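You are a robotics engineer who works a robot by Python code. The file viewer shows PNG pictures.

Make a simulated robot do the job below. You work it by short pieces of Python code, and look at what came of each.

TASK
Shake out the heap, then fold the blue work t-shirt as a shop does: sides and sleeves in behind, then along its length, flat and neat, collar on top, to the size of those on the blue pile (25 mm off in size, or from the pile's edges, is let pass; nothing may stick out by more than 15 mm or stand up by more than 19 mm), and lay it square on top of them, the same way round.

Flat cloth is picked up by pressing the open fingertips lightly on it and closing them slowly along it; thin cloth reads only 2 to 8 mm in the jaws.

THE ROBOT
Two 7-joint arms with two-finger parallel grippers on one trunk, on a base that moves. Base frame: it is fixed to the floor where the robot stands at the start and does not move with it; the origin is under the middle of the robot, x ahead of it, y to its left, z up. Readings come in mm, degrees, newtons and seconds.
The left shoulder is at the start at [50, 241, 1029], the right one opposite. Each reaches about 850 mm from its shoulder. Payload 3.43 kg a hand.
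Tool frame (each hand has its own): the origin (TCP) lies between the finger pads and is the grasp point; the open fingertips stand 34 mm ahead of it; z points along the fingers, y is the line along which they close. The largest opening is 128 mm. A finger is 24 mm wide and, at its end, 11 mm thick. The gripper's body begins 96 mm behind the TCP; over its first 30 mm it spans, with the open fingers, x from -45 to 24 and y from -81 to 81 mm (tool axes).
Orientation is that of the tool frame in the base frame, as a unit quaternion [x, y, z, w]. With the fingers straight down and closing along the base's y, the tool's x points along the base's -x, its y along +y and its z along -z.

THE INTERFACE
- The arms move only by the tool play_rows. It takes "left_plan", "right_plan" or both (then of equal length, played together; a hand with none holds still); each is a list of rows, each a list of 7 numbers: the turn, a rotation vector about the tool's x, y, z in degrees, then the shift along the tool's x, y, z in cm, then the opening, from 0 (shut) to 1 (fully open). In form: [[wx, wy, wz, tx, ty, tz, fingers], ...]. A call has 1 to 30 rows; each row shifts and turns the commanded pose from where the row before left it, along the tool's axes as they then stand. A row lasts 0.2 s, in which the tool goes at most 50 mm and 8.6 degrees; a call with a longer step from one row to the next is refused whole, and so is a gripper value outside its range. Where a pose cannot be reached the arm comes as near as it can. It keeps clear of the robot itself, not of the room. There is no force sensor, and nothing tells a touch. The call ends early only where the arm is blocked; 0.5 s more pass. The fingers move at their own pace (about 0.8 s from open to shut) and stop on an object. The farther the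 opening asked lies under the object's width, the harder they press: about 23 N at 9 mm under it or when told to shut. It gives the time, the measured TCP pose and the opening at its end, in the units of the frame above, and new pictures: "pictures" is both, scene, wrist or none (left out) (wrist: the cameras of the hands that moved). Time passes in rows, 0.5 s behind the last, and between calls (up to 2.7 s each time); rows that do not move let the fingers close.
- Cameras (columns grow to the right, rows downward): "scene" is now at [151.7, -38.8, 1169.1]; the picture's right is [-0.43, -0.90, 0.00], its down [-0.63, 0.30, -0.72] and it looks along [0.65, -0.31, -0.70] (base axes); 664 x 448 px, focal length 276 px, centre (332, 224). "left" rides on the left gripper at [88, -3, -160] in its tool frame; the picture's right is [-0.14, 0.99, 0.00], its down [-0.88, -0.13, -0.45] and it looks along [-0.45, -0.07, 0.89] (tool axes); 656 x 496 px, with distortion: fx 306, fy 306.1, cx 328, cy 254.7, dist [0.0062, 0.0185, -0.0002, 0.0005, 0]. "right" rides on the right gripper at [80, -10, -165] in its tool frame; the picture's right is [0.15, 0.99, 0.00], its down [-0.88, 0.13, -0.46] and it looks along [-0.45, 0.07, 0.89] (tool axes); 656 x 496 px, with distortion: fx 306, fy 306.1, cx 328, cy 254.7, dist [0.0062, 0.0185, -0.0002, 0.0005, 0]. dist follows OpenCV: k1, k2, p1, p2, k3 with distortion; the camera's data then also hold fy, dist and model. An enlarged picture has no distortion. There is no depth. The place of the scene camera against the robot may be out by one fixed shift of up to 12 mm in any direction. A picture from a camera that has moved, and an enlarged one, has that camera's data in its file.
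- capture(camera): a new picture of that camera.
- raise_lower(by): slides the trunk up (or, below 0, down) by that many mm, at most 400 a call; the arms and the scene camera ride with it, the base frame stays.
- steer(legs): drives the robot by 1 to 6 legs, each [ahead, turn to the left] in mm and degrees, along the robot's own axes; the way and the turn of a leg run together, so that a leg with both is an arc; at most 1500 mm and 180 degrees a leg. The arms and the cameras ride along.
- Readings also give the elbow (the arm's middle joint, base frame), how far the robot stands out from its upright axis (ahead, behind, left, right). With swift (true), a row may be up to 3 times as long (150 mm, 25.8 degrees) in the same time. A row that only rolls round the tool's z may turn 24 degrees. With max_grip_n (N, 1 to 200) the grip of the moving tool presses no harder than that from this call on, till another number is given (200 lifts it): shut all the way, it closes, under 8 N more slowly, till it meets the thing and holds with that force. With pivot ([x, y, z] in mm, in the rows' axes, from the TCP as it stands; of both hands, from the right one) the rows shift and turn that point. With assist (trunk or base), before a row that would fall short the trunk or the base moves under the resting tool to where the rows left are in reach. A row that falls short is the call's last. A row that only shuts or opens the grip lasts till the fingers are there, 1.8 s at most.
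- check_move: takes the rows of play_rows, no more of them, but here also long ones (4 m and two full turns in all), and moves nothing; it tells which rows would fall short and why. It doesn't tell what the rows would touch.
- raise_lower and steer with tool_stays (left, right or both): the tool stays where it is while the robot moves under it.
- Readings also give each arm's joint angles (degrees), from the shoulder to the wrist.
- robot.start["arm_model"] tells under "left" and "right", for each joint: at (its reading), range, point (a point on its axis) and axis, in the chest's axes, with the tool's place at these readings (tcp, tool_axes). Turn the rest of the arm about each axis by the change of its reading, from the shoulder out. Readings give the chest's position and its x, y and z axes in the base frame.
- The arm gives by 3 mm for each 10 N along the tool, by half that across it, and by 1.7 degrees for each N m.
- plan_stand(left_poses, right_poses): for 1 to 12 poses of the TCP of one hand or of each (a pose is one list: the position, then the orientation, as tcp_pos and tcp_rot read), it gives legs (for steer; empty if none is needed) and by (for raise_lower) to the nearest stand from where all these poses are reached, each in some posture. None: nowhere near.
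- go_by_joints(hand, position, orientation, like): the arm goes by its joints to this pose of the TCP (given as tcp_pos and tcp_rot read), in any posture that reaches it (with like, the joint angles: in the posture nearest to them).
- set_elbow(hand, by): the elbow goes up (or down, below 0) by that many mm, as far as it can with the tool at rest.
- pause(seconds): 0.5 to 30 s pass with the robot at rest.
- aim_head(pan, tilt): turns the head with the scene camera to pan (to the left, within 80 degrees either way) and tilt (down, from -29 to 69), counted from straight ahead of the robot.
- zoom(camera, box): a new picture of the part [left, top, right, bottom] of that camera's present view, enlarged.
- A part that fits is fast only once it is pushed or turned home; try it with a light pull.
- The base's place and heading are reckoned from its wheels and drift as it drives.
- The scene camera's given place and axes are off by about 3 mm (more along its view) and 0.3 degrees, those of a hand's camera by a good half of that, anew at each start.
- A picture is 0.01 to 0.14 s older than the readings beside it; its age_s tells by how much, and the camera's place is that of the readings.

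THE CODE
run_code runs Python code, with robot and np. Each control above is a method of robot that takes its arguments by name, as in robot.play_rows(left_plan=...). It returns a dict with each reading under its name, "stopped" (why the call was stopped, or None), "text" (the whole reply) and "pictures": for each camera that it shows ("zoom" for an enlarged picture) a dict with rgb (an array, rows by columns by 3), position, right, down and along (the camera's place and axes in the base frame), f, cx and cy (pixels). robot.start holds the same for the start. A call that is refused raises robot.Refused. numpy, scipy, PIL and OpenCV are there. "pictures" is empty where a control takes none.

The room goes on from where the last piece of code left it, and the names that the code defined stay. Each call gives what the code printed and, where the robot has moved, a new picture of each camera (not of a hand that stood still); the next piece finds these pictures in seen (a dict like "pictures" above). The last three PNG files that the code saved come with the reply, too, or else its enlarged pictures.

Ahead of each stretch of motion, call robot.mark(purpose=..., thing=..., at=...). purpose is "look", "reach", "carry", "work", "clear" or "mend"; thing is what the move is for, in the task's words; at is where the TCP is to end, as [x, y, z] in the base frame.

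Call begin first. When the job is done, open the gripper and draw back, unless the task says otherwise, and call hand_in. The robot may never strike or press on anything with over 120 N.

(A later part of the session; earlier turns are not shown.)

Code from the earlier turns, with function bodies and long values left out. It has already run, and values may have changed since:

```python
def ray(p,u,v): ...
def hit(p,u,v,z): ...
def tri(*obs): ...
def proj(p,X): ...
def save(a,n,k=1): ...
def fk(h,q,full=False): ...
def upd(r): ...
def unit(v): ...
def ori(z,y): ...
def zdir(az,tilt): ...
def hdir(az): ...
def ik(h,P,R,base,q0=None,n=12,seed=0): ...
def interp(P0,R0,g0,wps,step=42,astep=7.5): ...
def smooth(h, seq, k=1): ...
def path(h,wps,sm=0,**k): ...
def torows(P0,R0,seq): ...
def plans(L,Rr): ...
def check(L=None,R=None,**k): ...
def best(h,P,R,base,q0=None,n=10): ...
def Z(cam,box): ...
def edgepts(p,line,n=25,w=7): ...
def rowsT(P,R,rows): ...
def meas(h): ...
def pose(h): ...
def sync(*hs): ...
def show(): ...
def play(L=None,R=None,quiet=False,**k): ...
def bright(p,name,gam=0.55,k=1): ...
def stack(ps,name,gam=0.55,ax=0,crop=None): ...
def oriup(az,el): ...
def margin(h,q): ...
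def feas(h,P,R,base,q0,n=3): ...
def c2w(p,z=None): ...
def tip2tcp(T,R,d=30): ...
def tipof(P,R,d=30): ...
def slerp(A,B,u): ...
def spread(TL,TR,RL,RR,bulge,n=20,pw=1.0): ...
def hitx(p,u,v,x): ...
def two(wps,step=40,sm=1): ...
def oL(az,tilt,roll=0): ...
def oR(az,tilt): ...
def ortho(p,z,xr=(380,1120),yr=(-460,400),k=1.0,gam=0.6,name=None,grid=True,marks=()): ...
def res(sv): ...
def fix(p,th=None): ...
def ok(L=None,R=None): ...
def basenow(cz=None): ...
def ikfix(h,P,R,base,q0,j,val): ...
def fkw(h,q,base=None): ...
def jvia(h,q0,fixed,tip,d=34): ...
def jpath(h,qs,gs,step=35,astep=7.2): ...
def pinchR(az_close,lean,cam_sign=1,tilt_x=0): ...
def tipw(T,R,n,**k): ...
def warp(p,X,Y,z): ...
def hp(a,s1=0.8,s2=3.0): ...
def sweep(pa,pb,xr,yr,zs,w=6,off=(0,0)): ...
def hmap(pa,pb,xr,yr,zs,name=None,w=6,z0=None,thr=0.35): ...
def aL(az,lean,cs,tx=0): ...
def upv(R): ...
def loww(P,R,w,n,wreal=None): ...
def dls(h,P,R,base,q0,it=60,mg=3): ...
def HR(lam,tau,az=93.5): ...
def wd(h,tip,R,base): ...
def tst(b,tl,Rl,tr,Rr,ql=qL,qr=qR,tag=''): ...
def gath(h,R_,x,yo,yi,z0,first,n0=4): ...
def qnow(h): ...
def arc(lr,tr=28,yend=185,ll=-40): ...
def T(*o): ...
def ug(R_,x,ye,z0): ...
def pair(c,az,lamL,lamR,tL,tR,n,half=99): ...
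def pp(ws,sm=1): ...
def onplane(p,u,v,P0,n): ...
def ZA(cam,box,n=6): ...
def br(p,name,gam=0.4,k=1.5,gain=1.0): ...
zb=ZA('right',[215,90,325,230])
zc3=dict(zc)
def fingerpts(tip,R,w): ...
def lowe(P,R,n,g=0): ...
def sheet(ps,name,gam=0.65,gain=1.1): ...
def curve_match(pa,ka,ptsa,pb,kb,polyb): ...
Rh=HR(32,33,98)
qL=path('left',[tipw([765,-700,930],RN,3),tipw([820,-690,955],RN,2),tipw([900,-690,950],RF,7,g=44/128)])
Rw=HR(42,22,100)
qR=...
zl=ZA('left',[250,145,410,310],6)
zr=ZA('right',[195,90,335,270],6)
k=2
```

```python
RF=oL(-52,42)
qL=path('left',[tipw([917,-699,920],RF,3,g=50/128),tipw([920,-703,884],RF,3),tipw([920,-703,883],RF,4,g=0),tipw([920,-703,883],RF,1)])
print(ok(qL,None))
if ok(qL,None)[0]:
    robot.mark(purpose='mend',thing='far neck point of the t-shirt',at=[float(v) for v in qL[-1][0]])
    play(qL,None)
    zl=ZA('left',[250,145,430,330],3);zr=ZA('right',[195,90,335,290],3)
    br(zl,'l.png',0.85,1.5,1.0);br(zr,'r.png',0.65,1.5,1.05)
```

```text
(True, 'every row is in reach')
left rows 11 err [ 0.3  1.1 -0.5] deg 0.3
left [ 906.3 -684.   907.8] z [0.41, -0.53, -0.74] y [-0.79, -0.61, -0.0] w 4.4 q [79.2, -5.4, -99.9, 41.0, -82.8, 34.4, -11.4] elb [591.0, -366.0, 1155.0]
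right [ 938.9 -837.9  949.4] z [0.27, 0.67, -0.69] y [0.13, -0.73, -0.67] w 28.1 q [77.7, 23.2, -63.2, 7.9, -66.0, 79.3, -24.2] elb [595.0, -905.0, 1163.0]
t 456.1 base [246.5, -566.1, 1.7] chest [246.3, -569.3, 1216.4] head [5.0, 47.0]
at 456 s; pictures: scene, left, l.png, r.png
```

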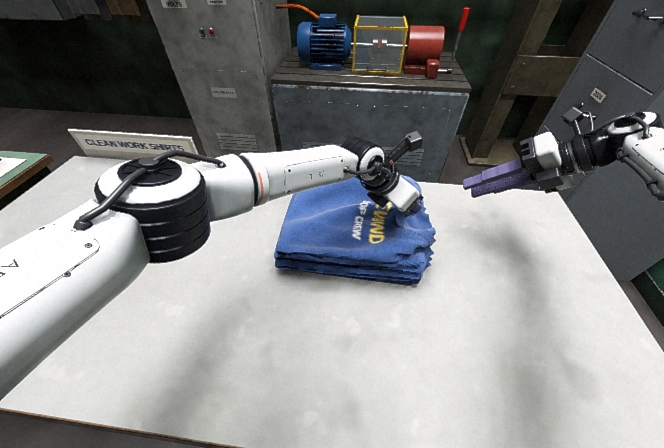

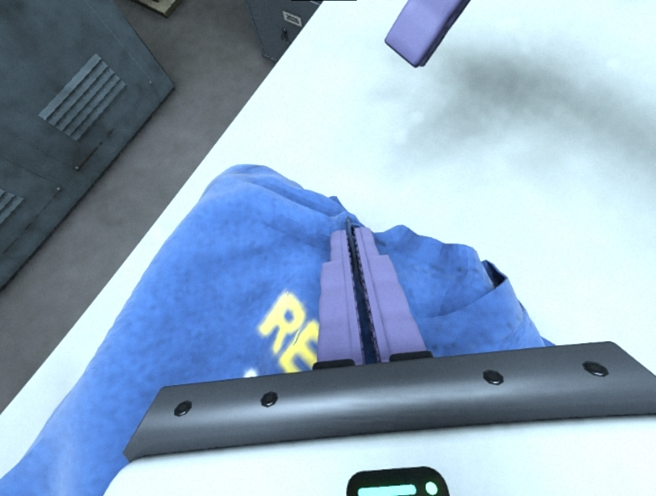

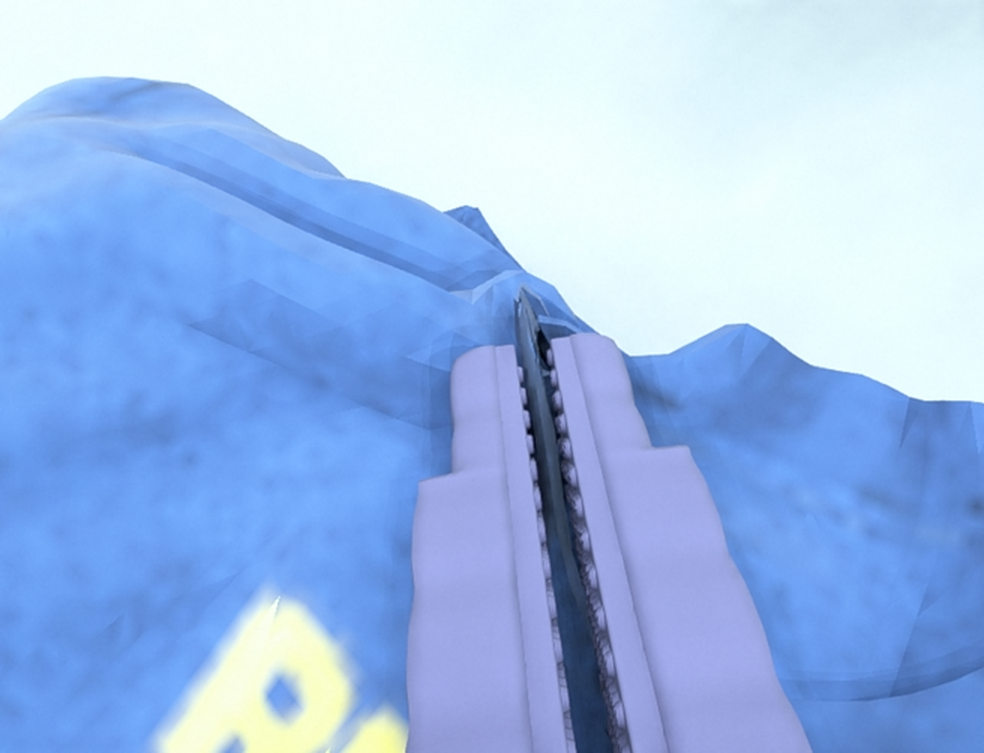

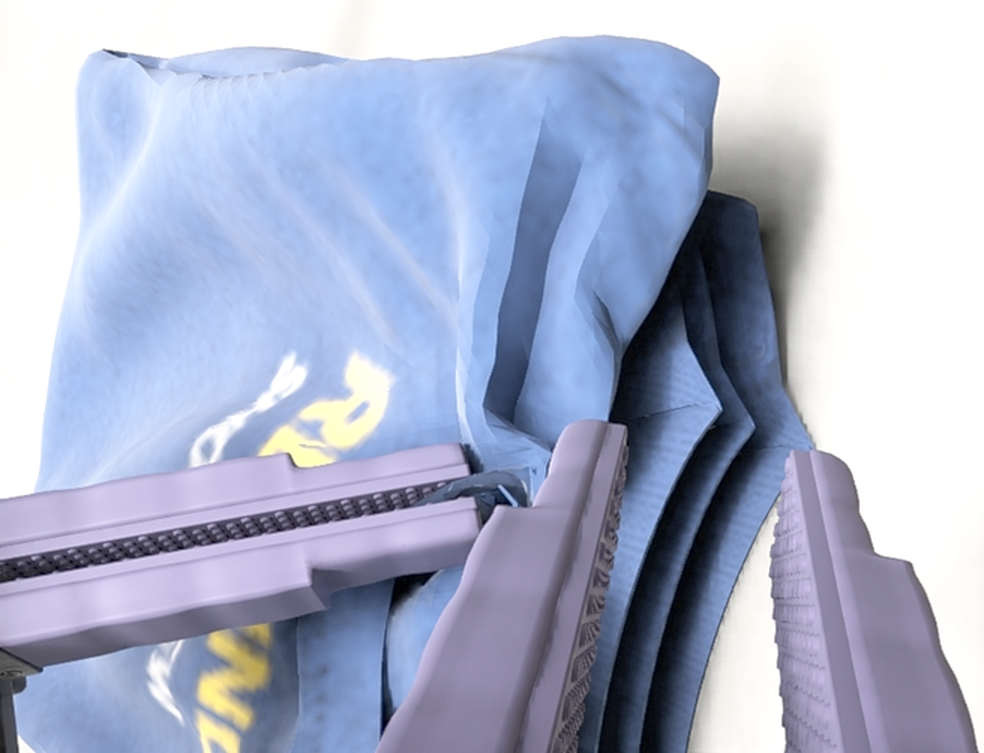

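```python
RF2=oL(-48,46)
qL=path('left',[tipw([928,-697,925],RF,3),tipw([940,-680,972],RF2,4)])
print(ok(qL,None))
if ok(qL,None)[0]:
    play(qL,None)
    pr=robot.capture(camera='right')['pictures']['right'];bright(pr,'a.png',0.6,2)
    zr=ZA('right',[180,90,360,310],6);br(zr,'r.png',0.5,2,1.3)
    zs=ZA('scene',[370,160,450,260],4);br(zs,'s.png',0.7,1.5,1.0)
```

```text
(True, 'every row is in reach')
left rows 7 err [0.3 1.1 0.1] deg 0.0
left [ 923.9 -660.7  995.7] z [0.48, -0.53, -0.69] y [-0.74, -0.67, 0.0] w 4.4 q [88.5, 2.1, -100.1, 52.7, -85.7, 35.0, 1.0] elb [599.0, -325.0, 1205.0]
right [ 938.9 -837.9  949.3] z [0.27, 0.67, -0.69] y [0.13, -0.73, -0.67] w 28.1 q [77.7, 23.2, -63.2, 7.9, -66.0, 79.3, -24.2] elb [594.0, -905.0, 1163.0]
t 458.1 base [246.5, -566.1, 1.7] chest [246.4, -569.4, 1216.3] head [5.0, 47.0]
at 458 s; pictures: scene, left, a.png, r.png, s.png
```

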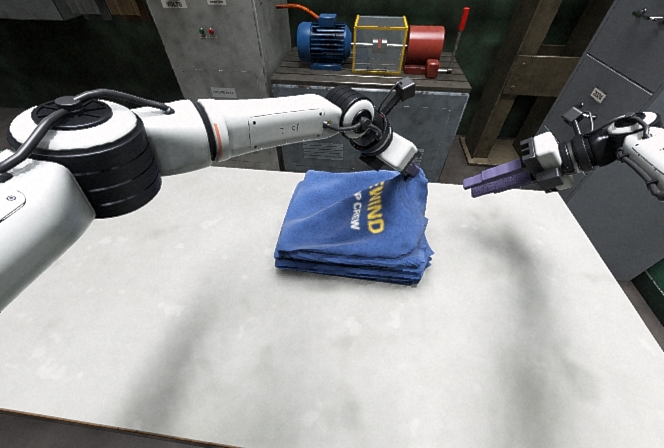

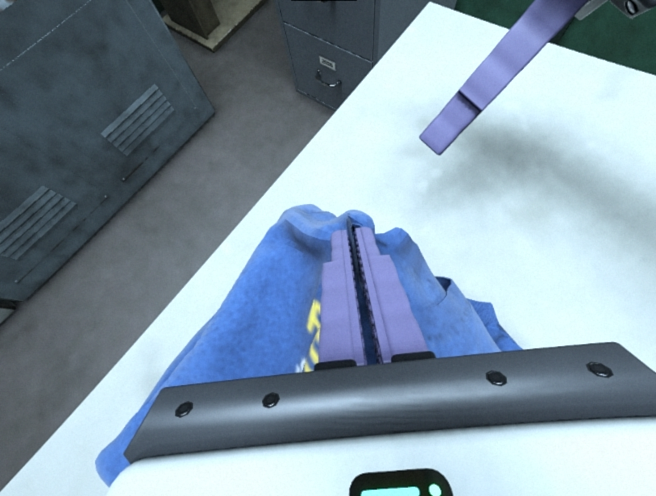

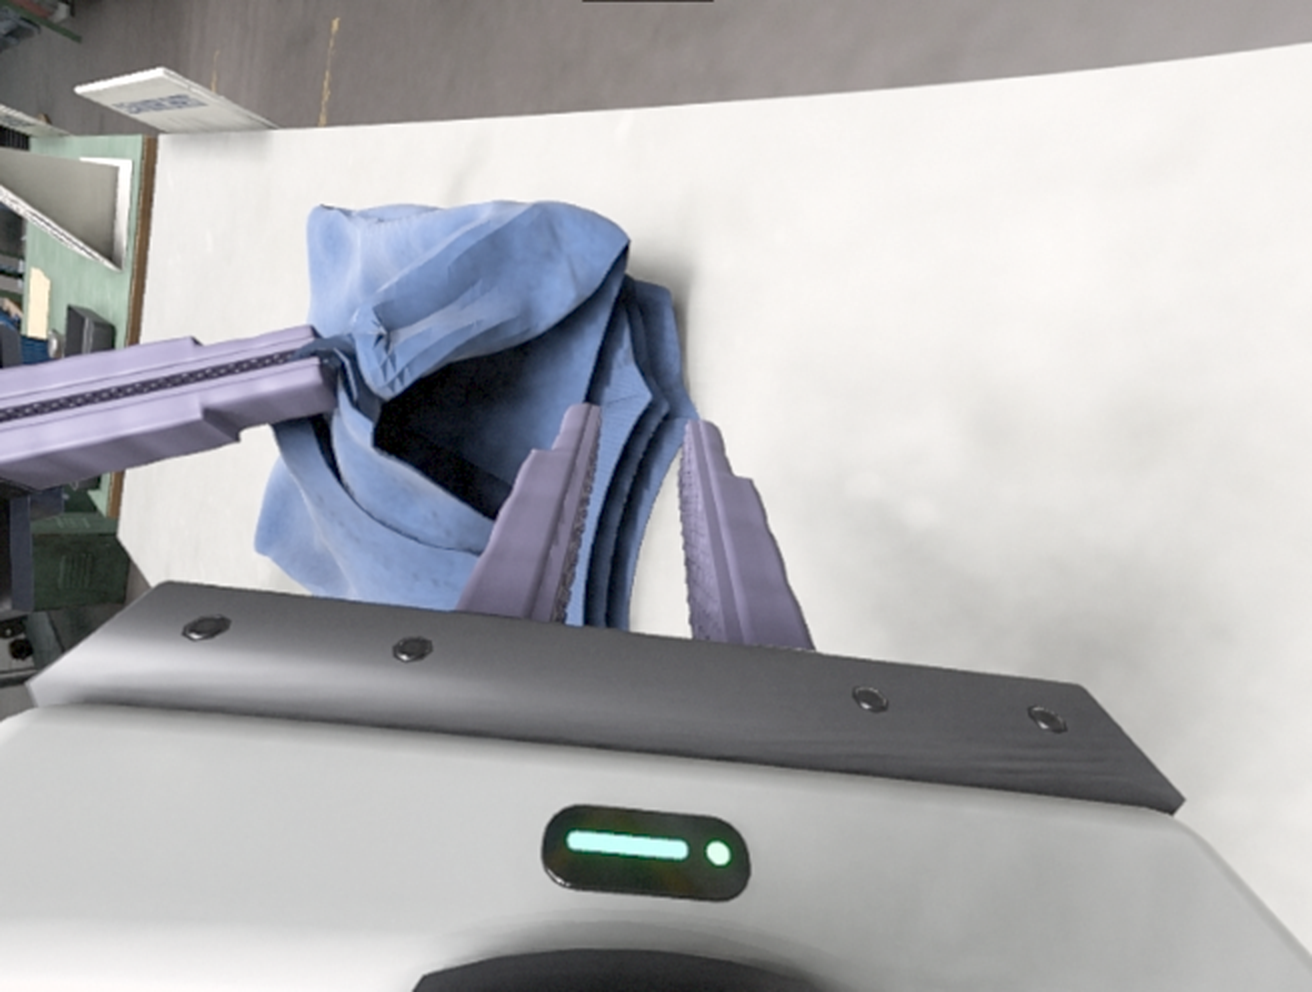

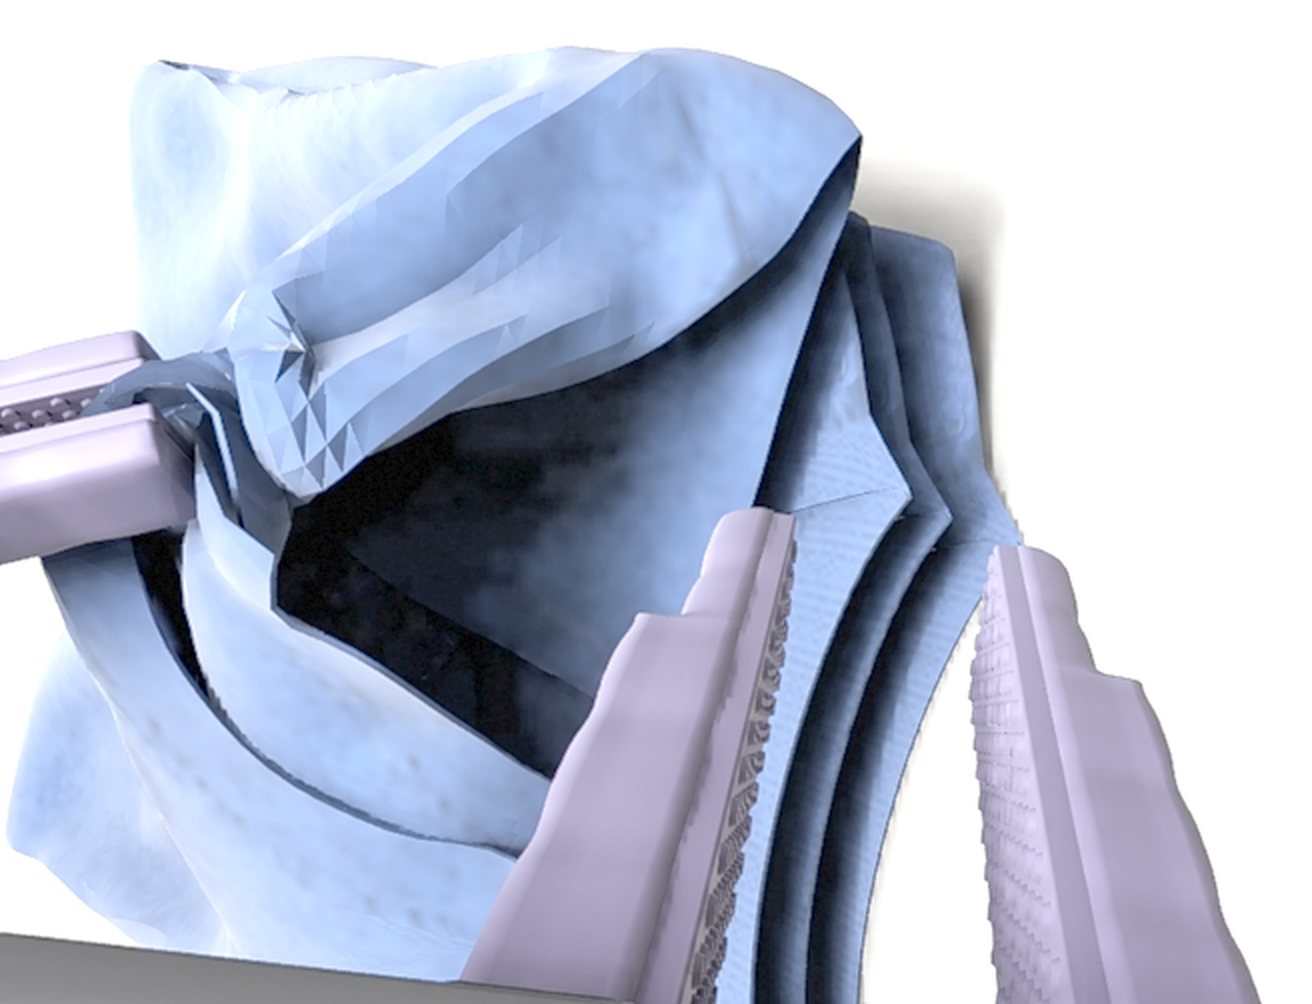

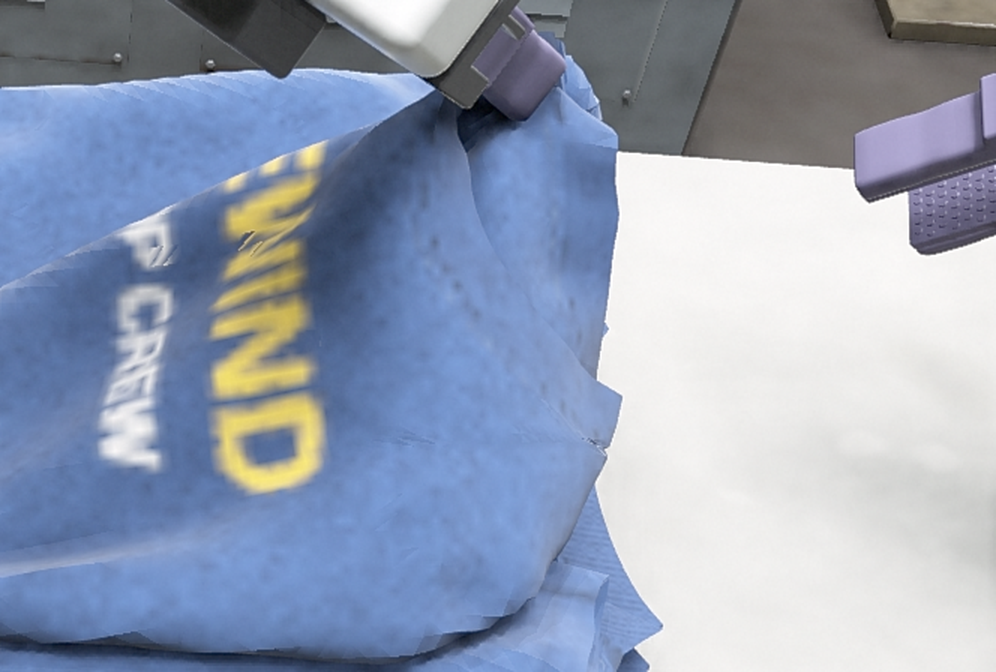

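```python
for z in (866,876):
    print(z,'top edge',[hit(zr,u/2,v/2,z).round()[:2].tolist() for u,v in [(860,137),(850,210),(815,310),(780,410),(752,505)]],'cuff',[hit(zr,u/2,v/2,z).round()[:2].tolist() for u,v in [(345,540),(470,625),(595,700)]])
print('old cuff (before first pull)',[hit(zb,u,v,872).round()[:2].tolist() for u,v in [(865-656,325),(778-656,303),(905-656,240),(960-656,60)]])
zr2=ZA('right',[215,150,320,290],12);br(zr2,'r.png',0.45,2,2.5)
print('sleeve after the first pull',[hit(zc3,u,v,870).round()[:2].tolist() for u,v in [(245,755-502),(238,708-502),(330,765-502),(440,760-502)]])
```

```text
866 top edge [[1031.0, -725.0], [1016.0, -728.0], [994.0, -725.0], [972.0, -722.0], [950.0, -721.0]] cuff [[902.0, -556.0], [895.0, -627.0], [893.0, -684.0]]
876 top edge [[1028.0, -735.0], [1013.0, -738.0], [993.0, -735.0], [972.0, -732.0], [951.0, -731.0]] cuff [[905.0, -574.0], [899.0, -641.0], [896.0, -696.0]]
old cuff (before first pull) [[864.0, -648.0], [874.0, -588.0], [893.0, -665.0], [953.0, -684.0]]
sleeve after the first pull [[865.0, -640.0], [872.0, -609.0], [910.0, -664.0], [976.0, -685.0]]
at 458 s; pictures: r.png
```

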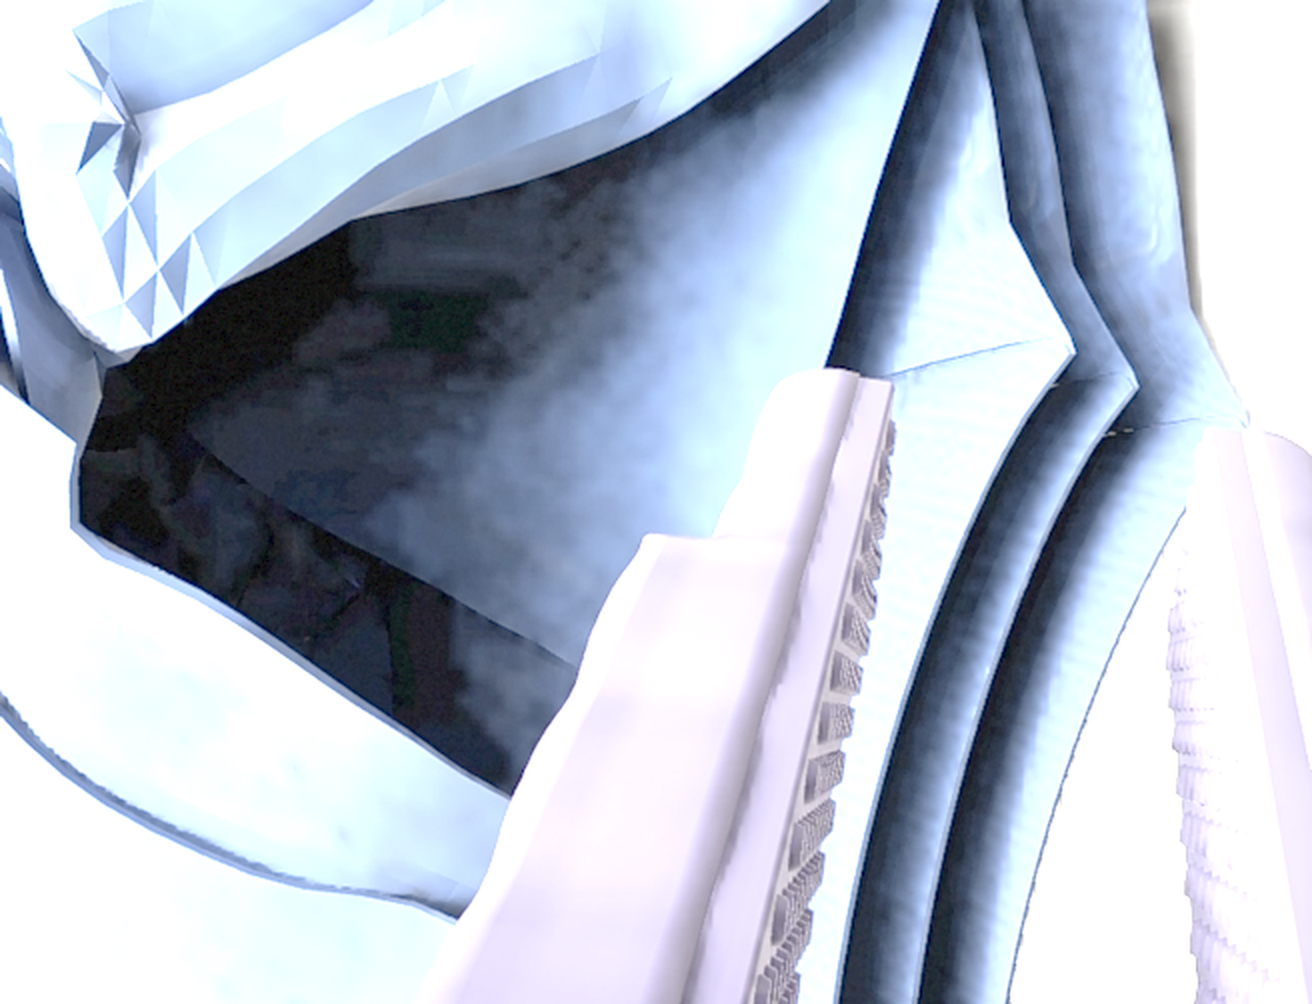

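```python
curve_match(zr,2,[(277,605),(360,655),(440,700),(500,745),(553,778)],fix(zs),1.5,[(618,150),(618,210),(610,280),(605,330),(597,380)])
zr_old=zr
Rg=HR(36,8,80)
qR=path('right',[loww([926,-747,874],Rg,28,5)])
print(ok(None,qR))
if ok(None,qR)[0]:
    robot.mark(purpose='mend',thing='far sleeve of the t-shirt',at=[float(v) for v in qR[-1][0]])
    play(None,qR)
    pr=robot.capture(camera='right')['pictures']['right'];bright(pr,'a.png',0.6,2)
    zr=ZA('right',[170,70,400,310],6);br(zr,'r.png',0.5,2,1.3)
```

```text
(277, 605) [618. 159.] [ 913.9 -710.2  962.7] [0.1, 0.1]
(360, 655) [618. 210.] [ 906.7 -713.3  947. ] [0.1, 0.1]
(440, 700) [612. 265.] [ 899.2 -714.8  929.3] [0.1, 0.1]
(500, 745) [606. 316.] [ 890.6 -715.8  913.9] [0.0, 0.0]
(553, 778) [600. 362.] [ 883.4 -716.4  898.9] [0.2, 0.2]
(True, 'every row is in reach')
right rows 5 err [-0.9  0.1  0.4] deg 0.4
left [ 923.6 -660.9  995.6] z [0.48, -0.54, -0.69] y [-0.74, -0.67, 0.0] w 4.4 q [88.4, 2.0, -100.1, 52.7, -85.7, 35.0, 1.0] elb [599.0, -325.0, 1205.0]
right [ 919.  -754.4  909.9] z [0.24, 0.55, -0.8] y [-0.15, -0.8, -0.59] w 28.1 q [68.9, 30.7, -66.2, 47.0, -80.8, 65.1, 20.2] elb [569.0, -943.0, 1124.0]
t 459.7 base [246.5, -566.1, 1.7] chest [246.3, -569.2, 1216.4] head [5.0, 47.0]
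at 460 s; pictures: scene, right, a.png, r.png
```

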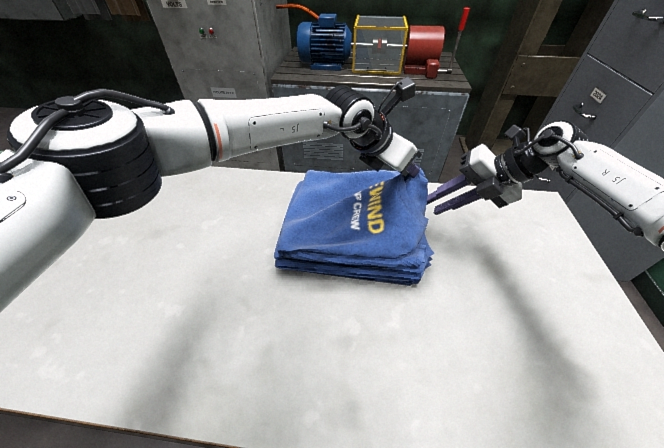

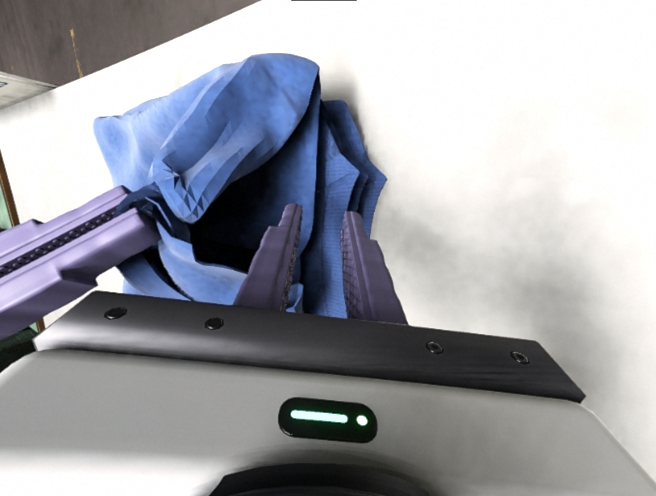

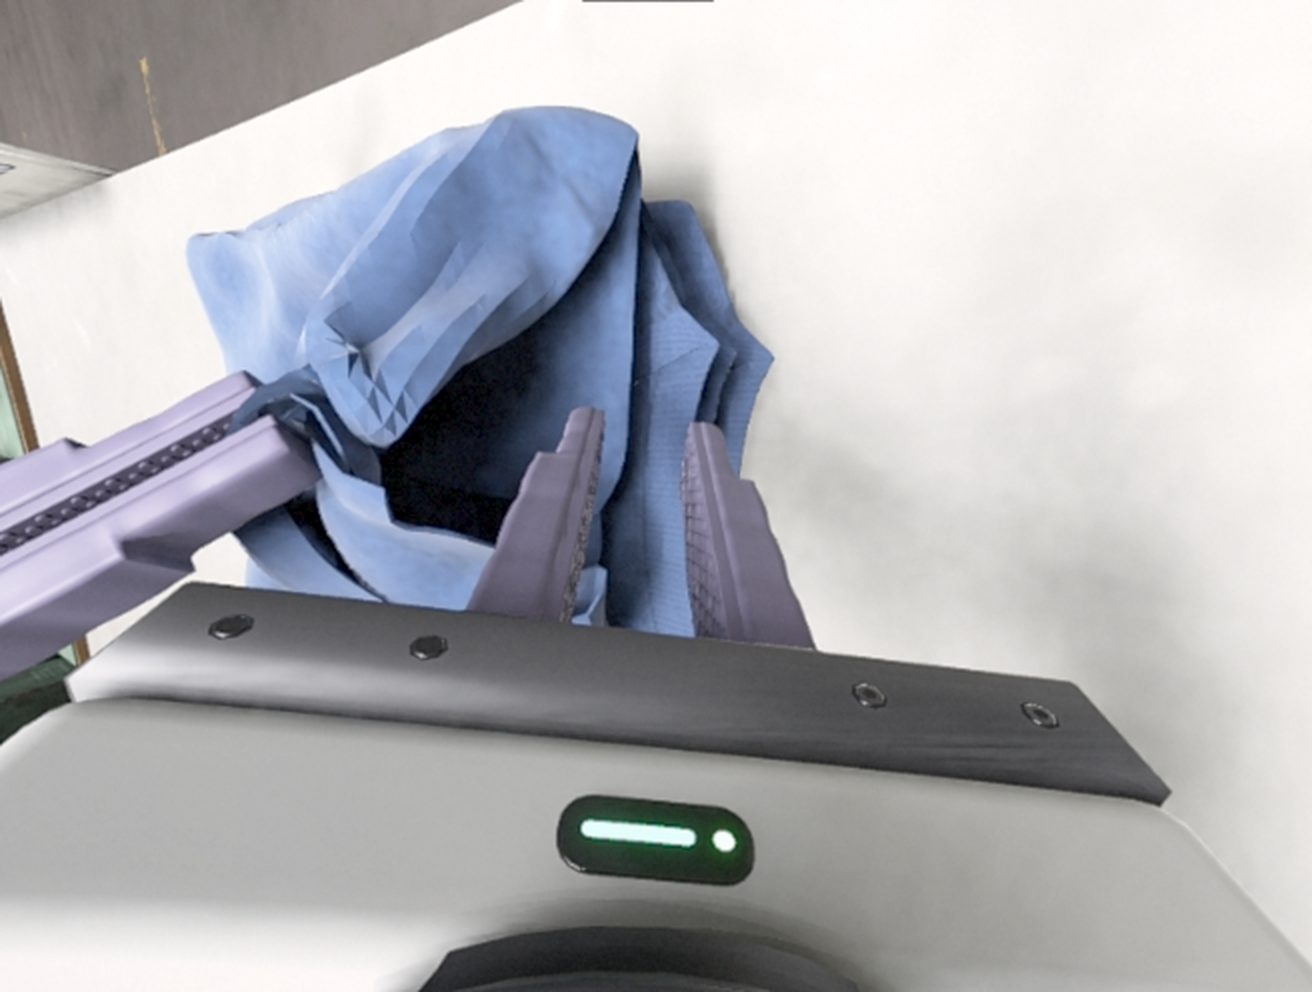

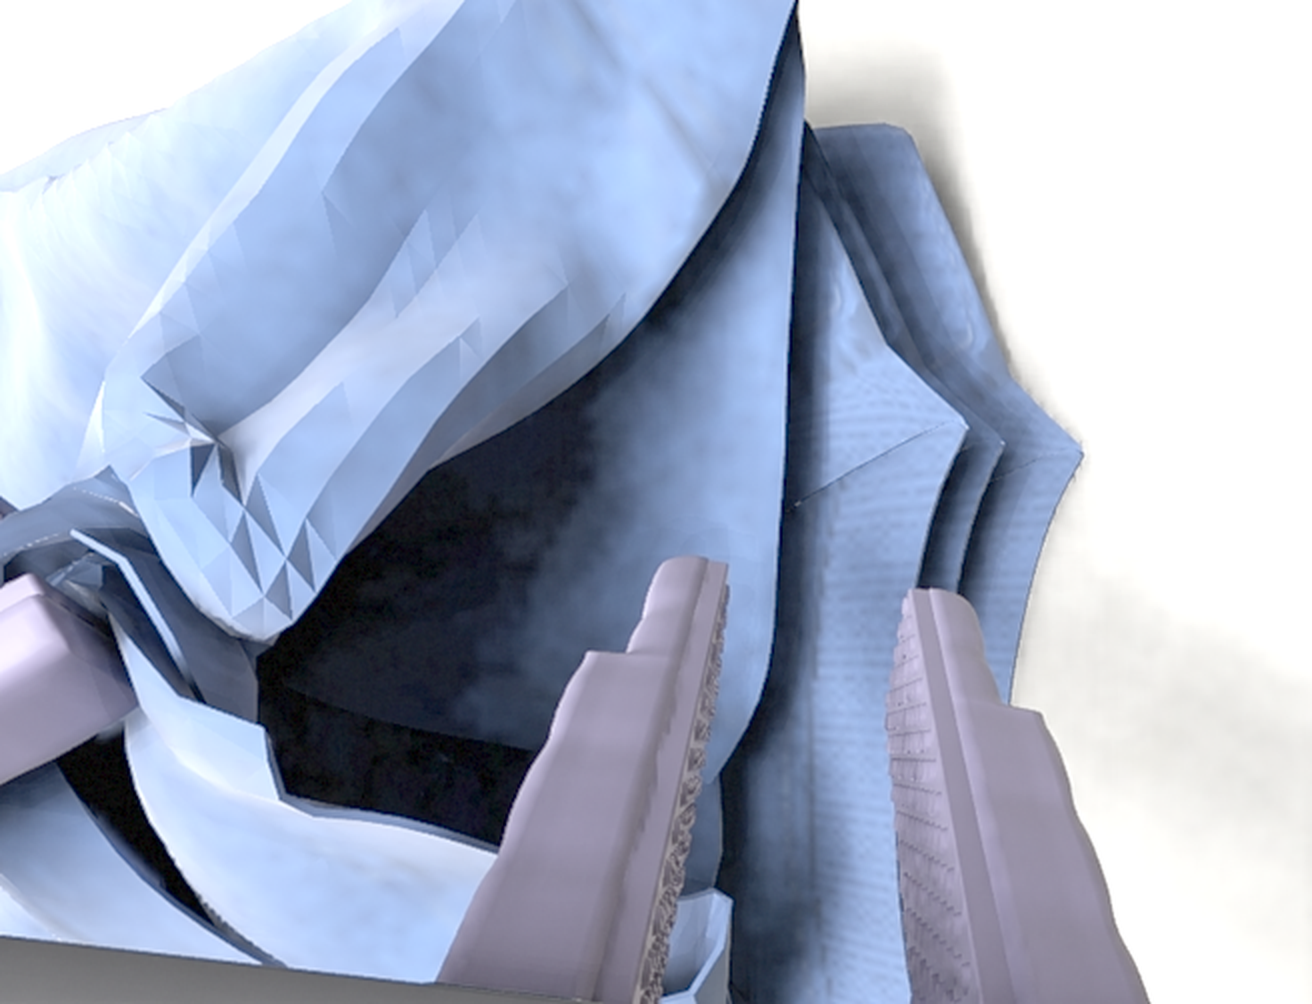

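```python
print(zr['position'])
curve_match(zr_old,2,[(850,210),(815,310),(780,410),(752,505)],zr,2,[(805,60),(803,120),(795,300),(783,480),(772,660)])
for z in (862,868,874): print(z,[hit(zr,u/2,v/2,z).round()[:2].tolist() for u,v in [(783,480),(772,660),(750,725),(720,775),(720,870)]],'cuff',[hit(zr,u/2,v/2,z).round()[:2].tolist() for u,v in [(290,688),(400,725),(530,750)]])
print('pile N',T((zr_old,2,908,492),(zr,2,965,425)))
```

```text
[ 954.3 -859.8 1056.1]
(850, 210) [804.  94.] [1017.9 -717.4  855.8] [0.0, 0.0]
(815, 310) [798. 236.] [ 994.7 -717.7  858.8] [0.4, 0.4]
(780, 410) [791. 364.] [ 972.  -720.   864.2] [0.2, 0.2]
(752, 505) [782. 493.] [ 949.8 -714.9  860.4] [0.1, 0.1]
862 [[952.0, -716.0], [919.0, -713.0], [906.0, -707.0], [894.0, -700.0], [874.0, -699.0]] cuff [[899.0, -555.0], [894.0, -599.0], [893.0, -645.0]]
868 [[952.0, -721.0], [920.0, -718.0], [907.0, -712.0], [896.0, -705.0], [877.0, -704.0]] cuff [[901.0, -565.0], [896.0, -608.0], [895.0, -651.0]]
874 [[952.0, -725.0], [921.0, -722.0], [909.0, -717.0], [898.0, -709.0], [879.0, -709.0]] cuff [[902.0, -574.0], [898.0, -616.0], [897.0, -658.0]]
pile N (array([ 962., -742.,  840.]), [0.1, 0.1])
at 460 s; pictures: none, as the robot has not moved
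```

```python
Rg2=oL(75,38);print(np.degrees((pose('right')[1].inv()*Rg2).magnitude()))
qR=path('right',[lowe([927,-722,880],Rg2,10,g=32/128),lowe([926,-705,866],Rg2,2,g=32/128),lowe([926,-704,858],Rg2,2,g=32/128),lowe([926,-704,858.5],Rg2,5,g=0),lowe([926,-704,858.5],Rg2,1,g=0)])
print(ok(None,qR))
if ok(None,qR)[0]:
    play(None,qR)
    P_,R_=meas('right');print('low edge',tipof(P_,R_,34)-R_.apply([12,0,0]))
    pr=robot.capture(camera='right')['pictures']['right'];bright(pr,'a.png',0.6,2)
    zs=ZA('scene',[380,160,460,260],4);br(zs,'s.png',0.7,1.5,1.0)
```

```text
86.00344148032167
(True, 'every row is in reach')
right rows 20 err [-0.6  0.2  2.1] deg 0.6
left [ 923.4 -660.9  995.9] z [0.48, -0.54, -0.69] y [-0.74, -0.67, 0.0] w 4.4 q [88.5, 2.0, -100.1, 52.7, -85.7, 35.0, 1.0] elb [599.0, -325.0, 1205.0]
right [ 922.4 -714.9  894.8] z [0.17, 0.6, -0.78] y [0.97, -0.26, 0.0] w 3.6 q [69.5, 20.3, -62.6, 31.5, -79.8, 69.6, -74.1] elb [588.0, -890.0, 1121.0]
t 464.9 base [246.5, -566.1, 1.7] chest [245.9, -569.3, 1216.4] head [5.0, 47.0]
low edge [ 925.6 -703.6  860.7]
at 465 s; pictures: scene, right, a.png, s.png
```

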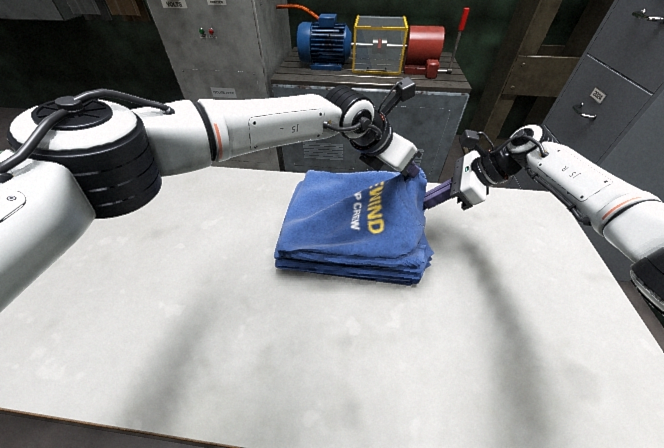

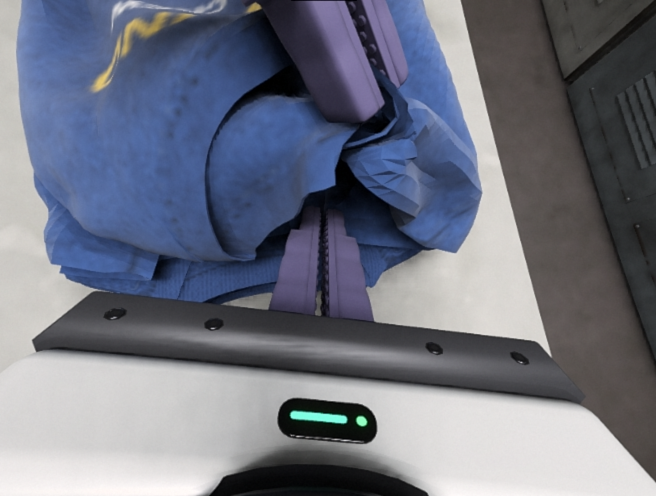

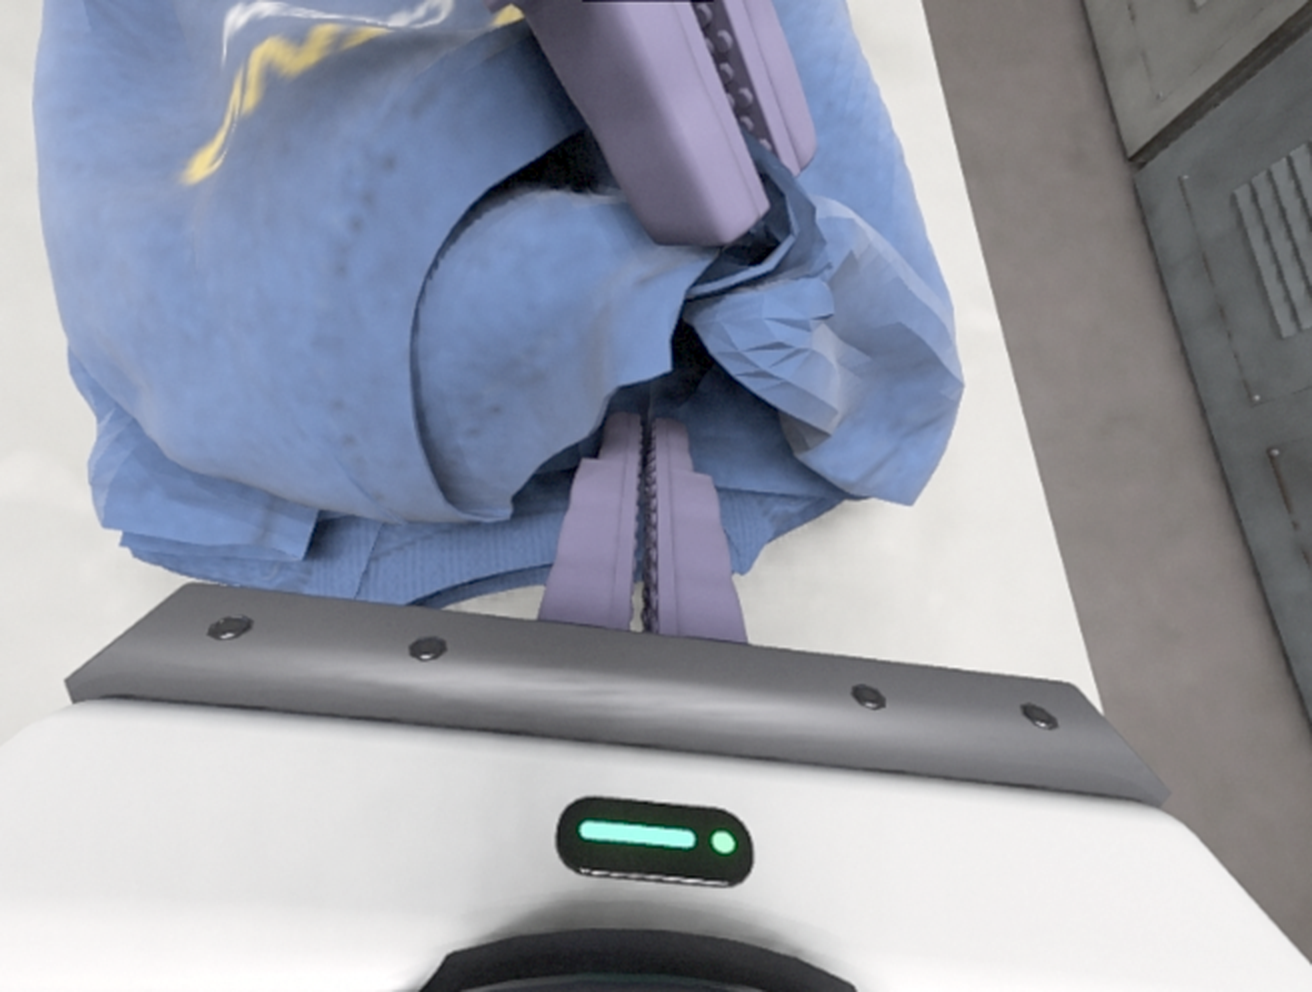

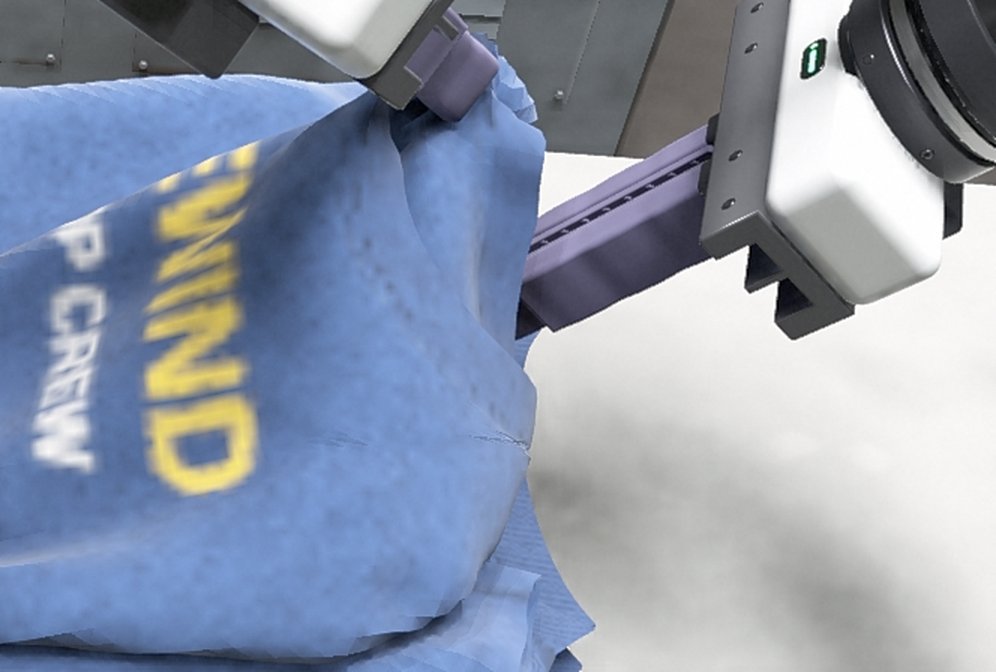

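```python
qL=path('left',[tipw([922,-660,1000],RF2,4),tipw([908,-645,1012],RF2,4),tipw([908,-645,1012],RF2,2)])
qR=path('right',[lowe([921,-703,870],Rg2,2),lowe([895,-690,875],oL(72,42),4),lowe([866,-668,876],oL(68,45),4)])
print(ok(qL,qR))
if ok(qL,qR)[0]:
    robot.mark(purpose='mend',thing='far sleeve of the t-shirt',at=[float(v) for v in qR[-1][0]])
    play(qL,qR)
    pr=robot.capture(camera='right')['pictures']['right'];bright(pr,'a.png',0.6,2)
    pl=robot.capture(camera='left')['pictures']['left'];bright(pl,'l.png',0.8,2)
    zs=ZA('scene',[270,140,460,290],4);br(zs,'s.png',0.7,1.5,1.0)
```

```text
(True, 'every row is in reach')
left rows 10 err [-0.4  0.7 -0.2] deg 0.1
right rows 10 err [-0.3  0.1  0.6] deg 0.2
left [ 891.2 -626.1 1035.4] z [0.48, -0.54, -0.69] y [-0.74, -0.67, 0.0] w 4.4 q [96.6, 12.6, -104.0, 71.3, -88.6, 34.8, 12.3] elb [592.0, -268.0, 1246.0]
right [ 859.9 -682.3  909.1] z [0.27, 0.66, -0.71] y [0.93, -0.38, -0.0] w 3.6 q [58.5, 38.0, -62.8, 73.3, -83.9, 54.4, -47.0] elb [532.0, -978.0, 1090.0]
t 467.3 base [246.5, -566.1, 1.7] chest [246.4, -569.3, 1215.8] head [5.0, 47.0]
at 467 s; pictures: scene, right, left, a.png, l.png, s.png
```

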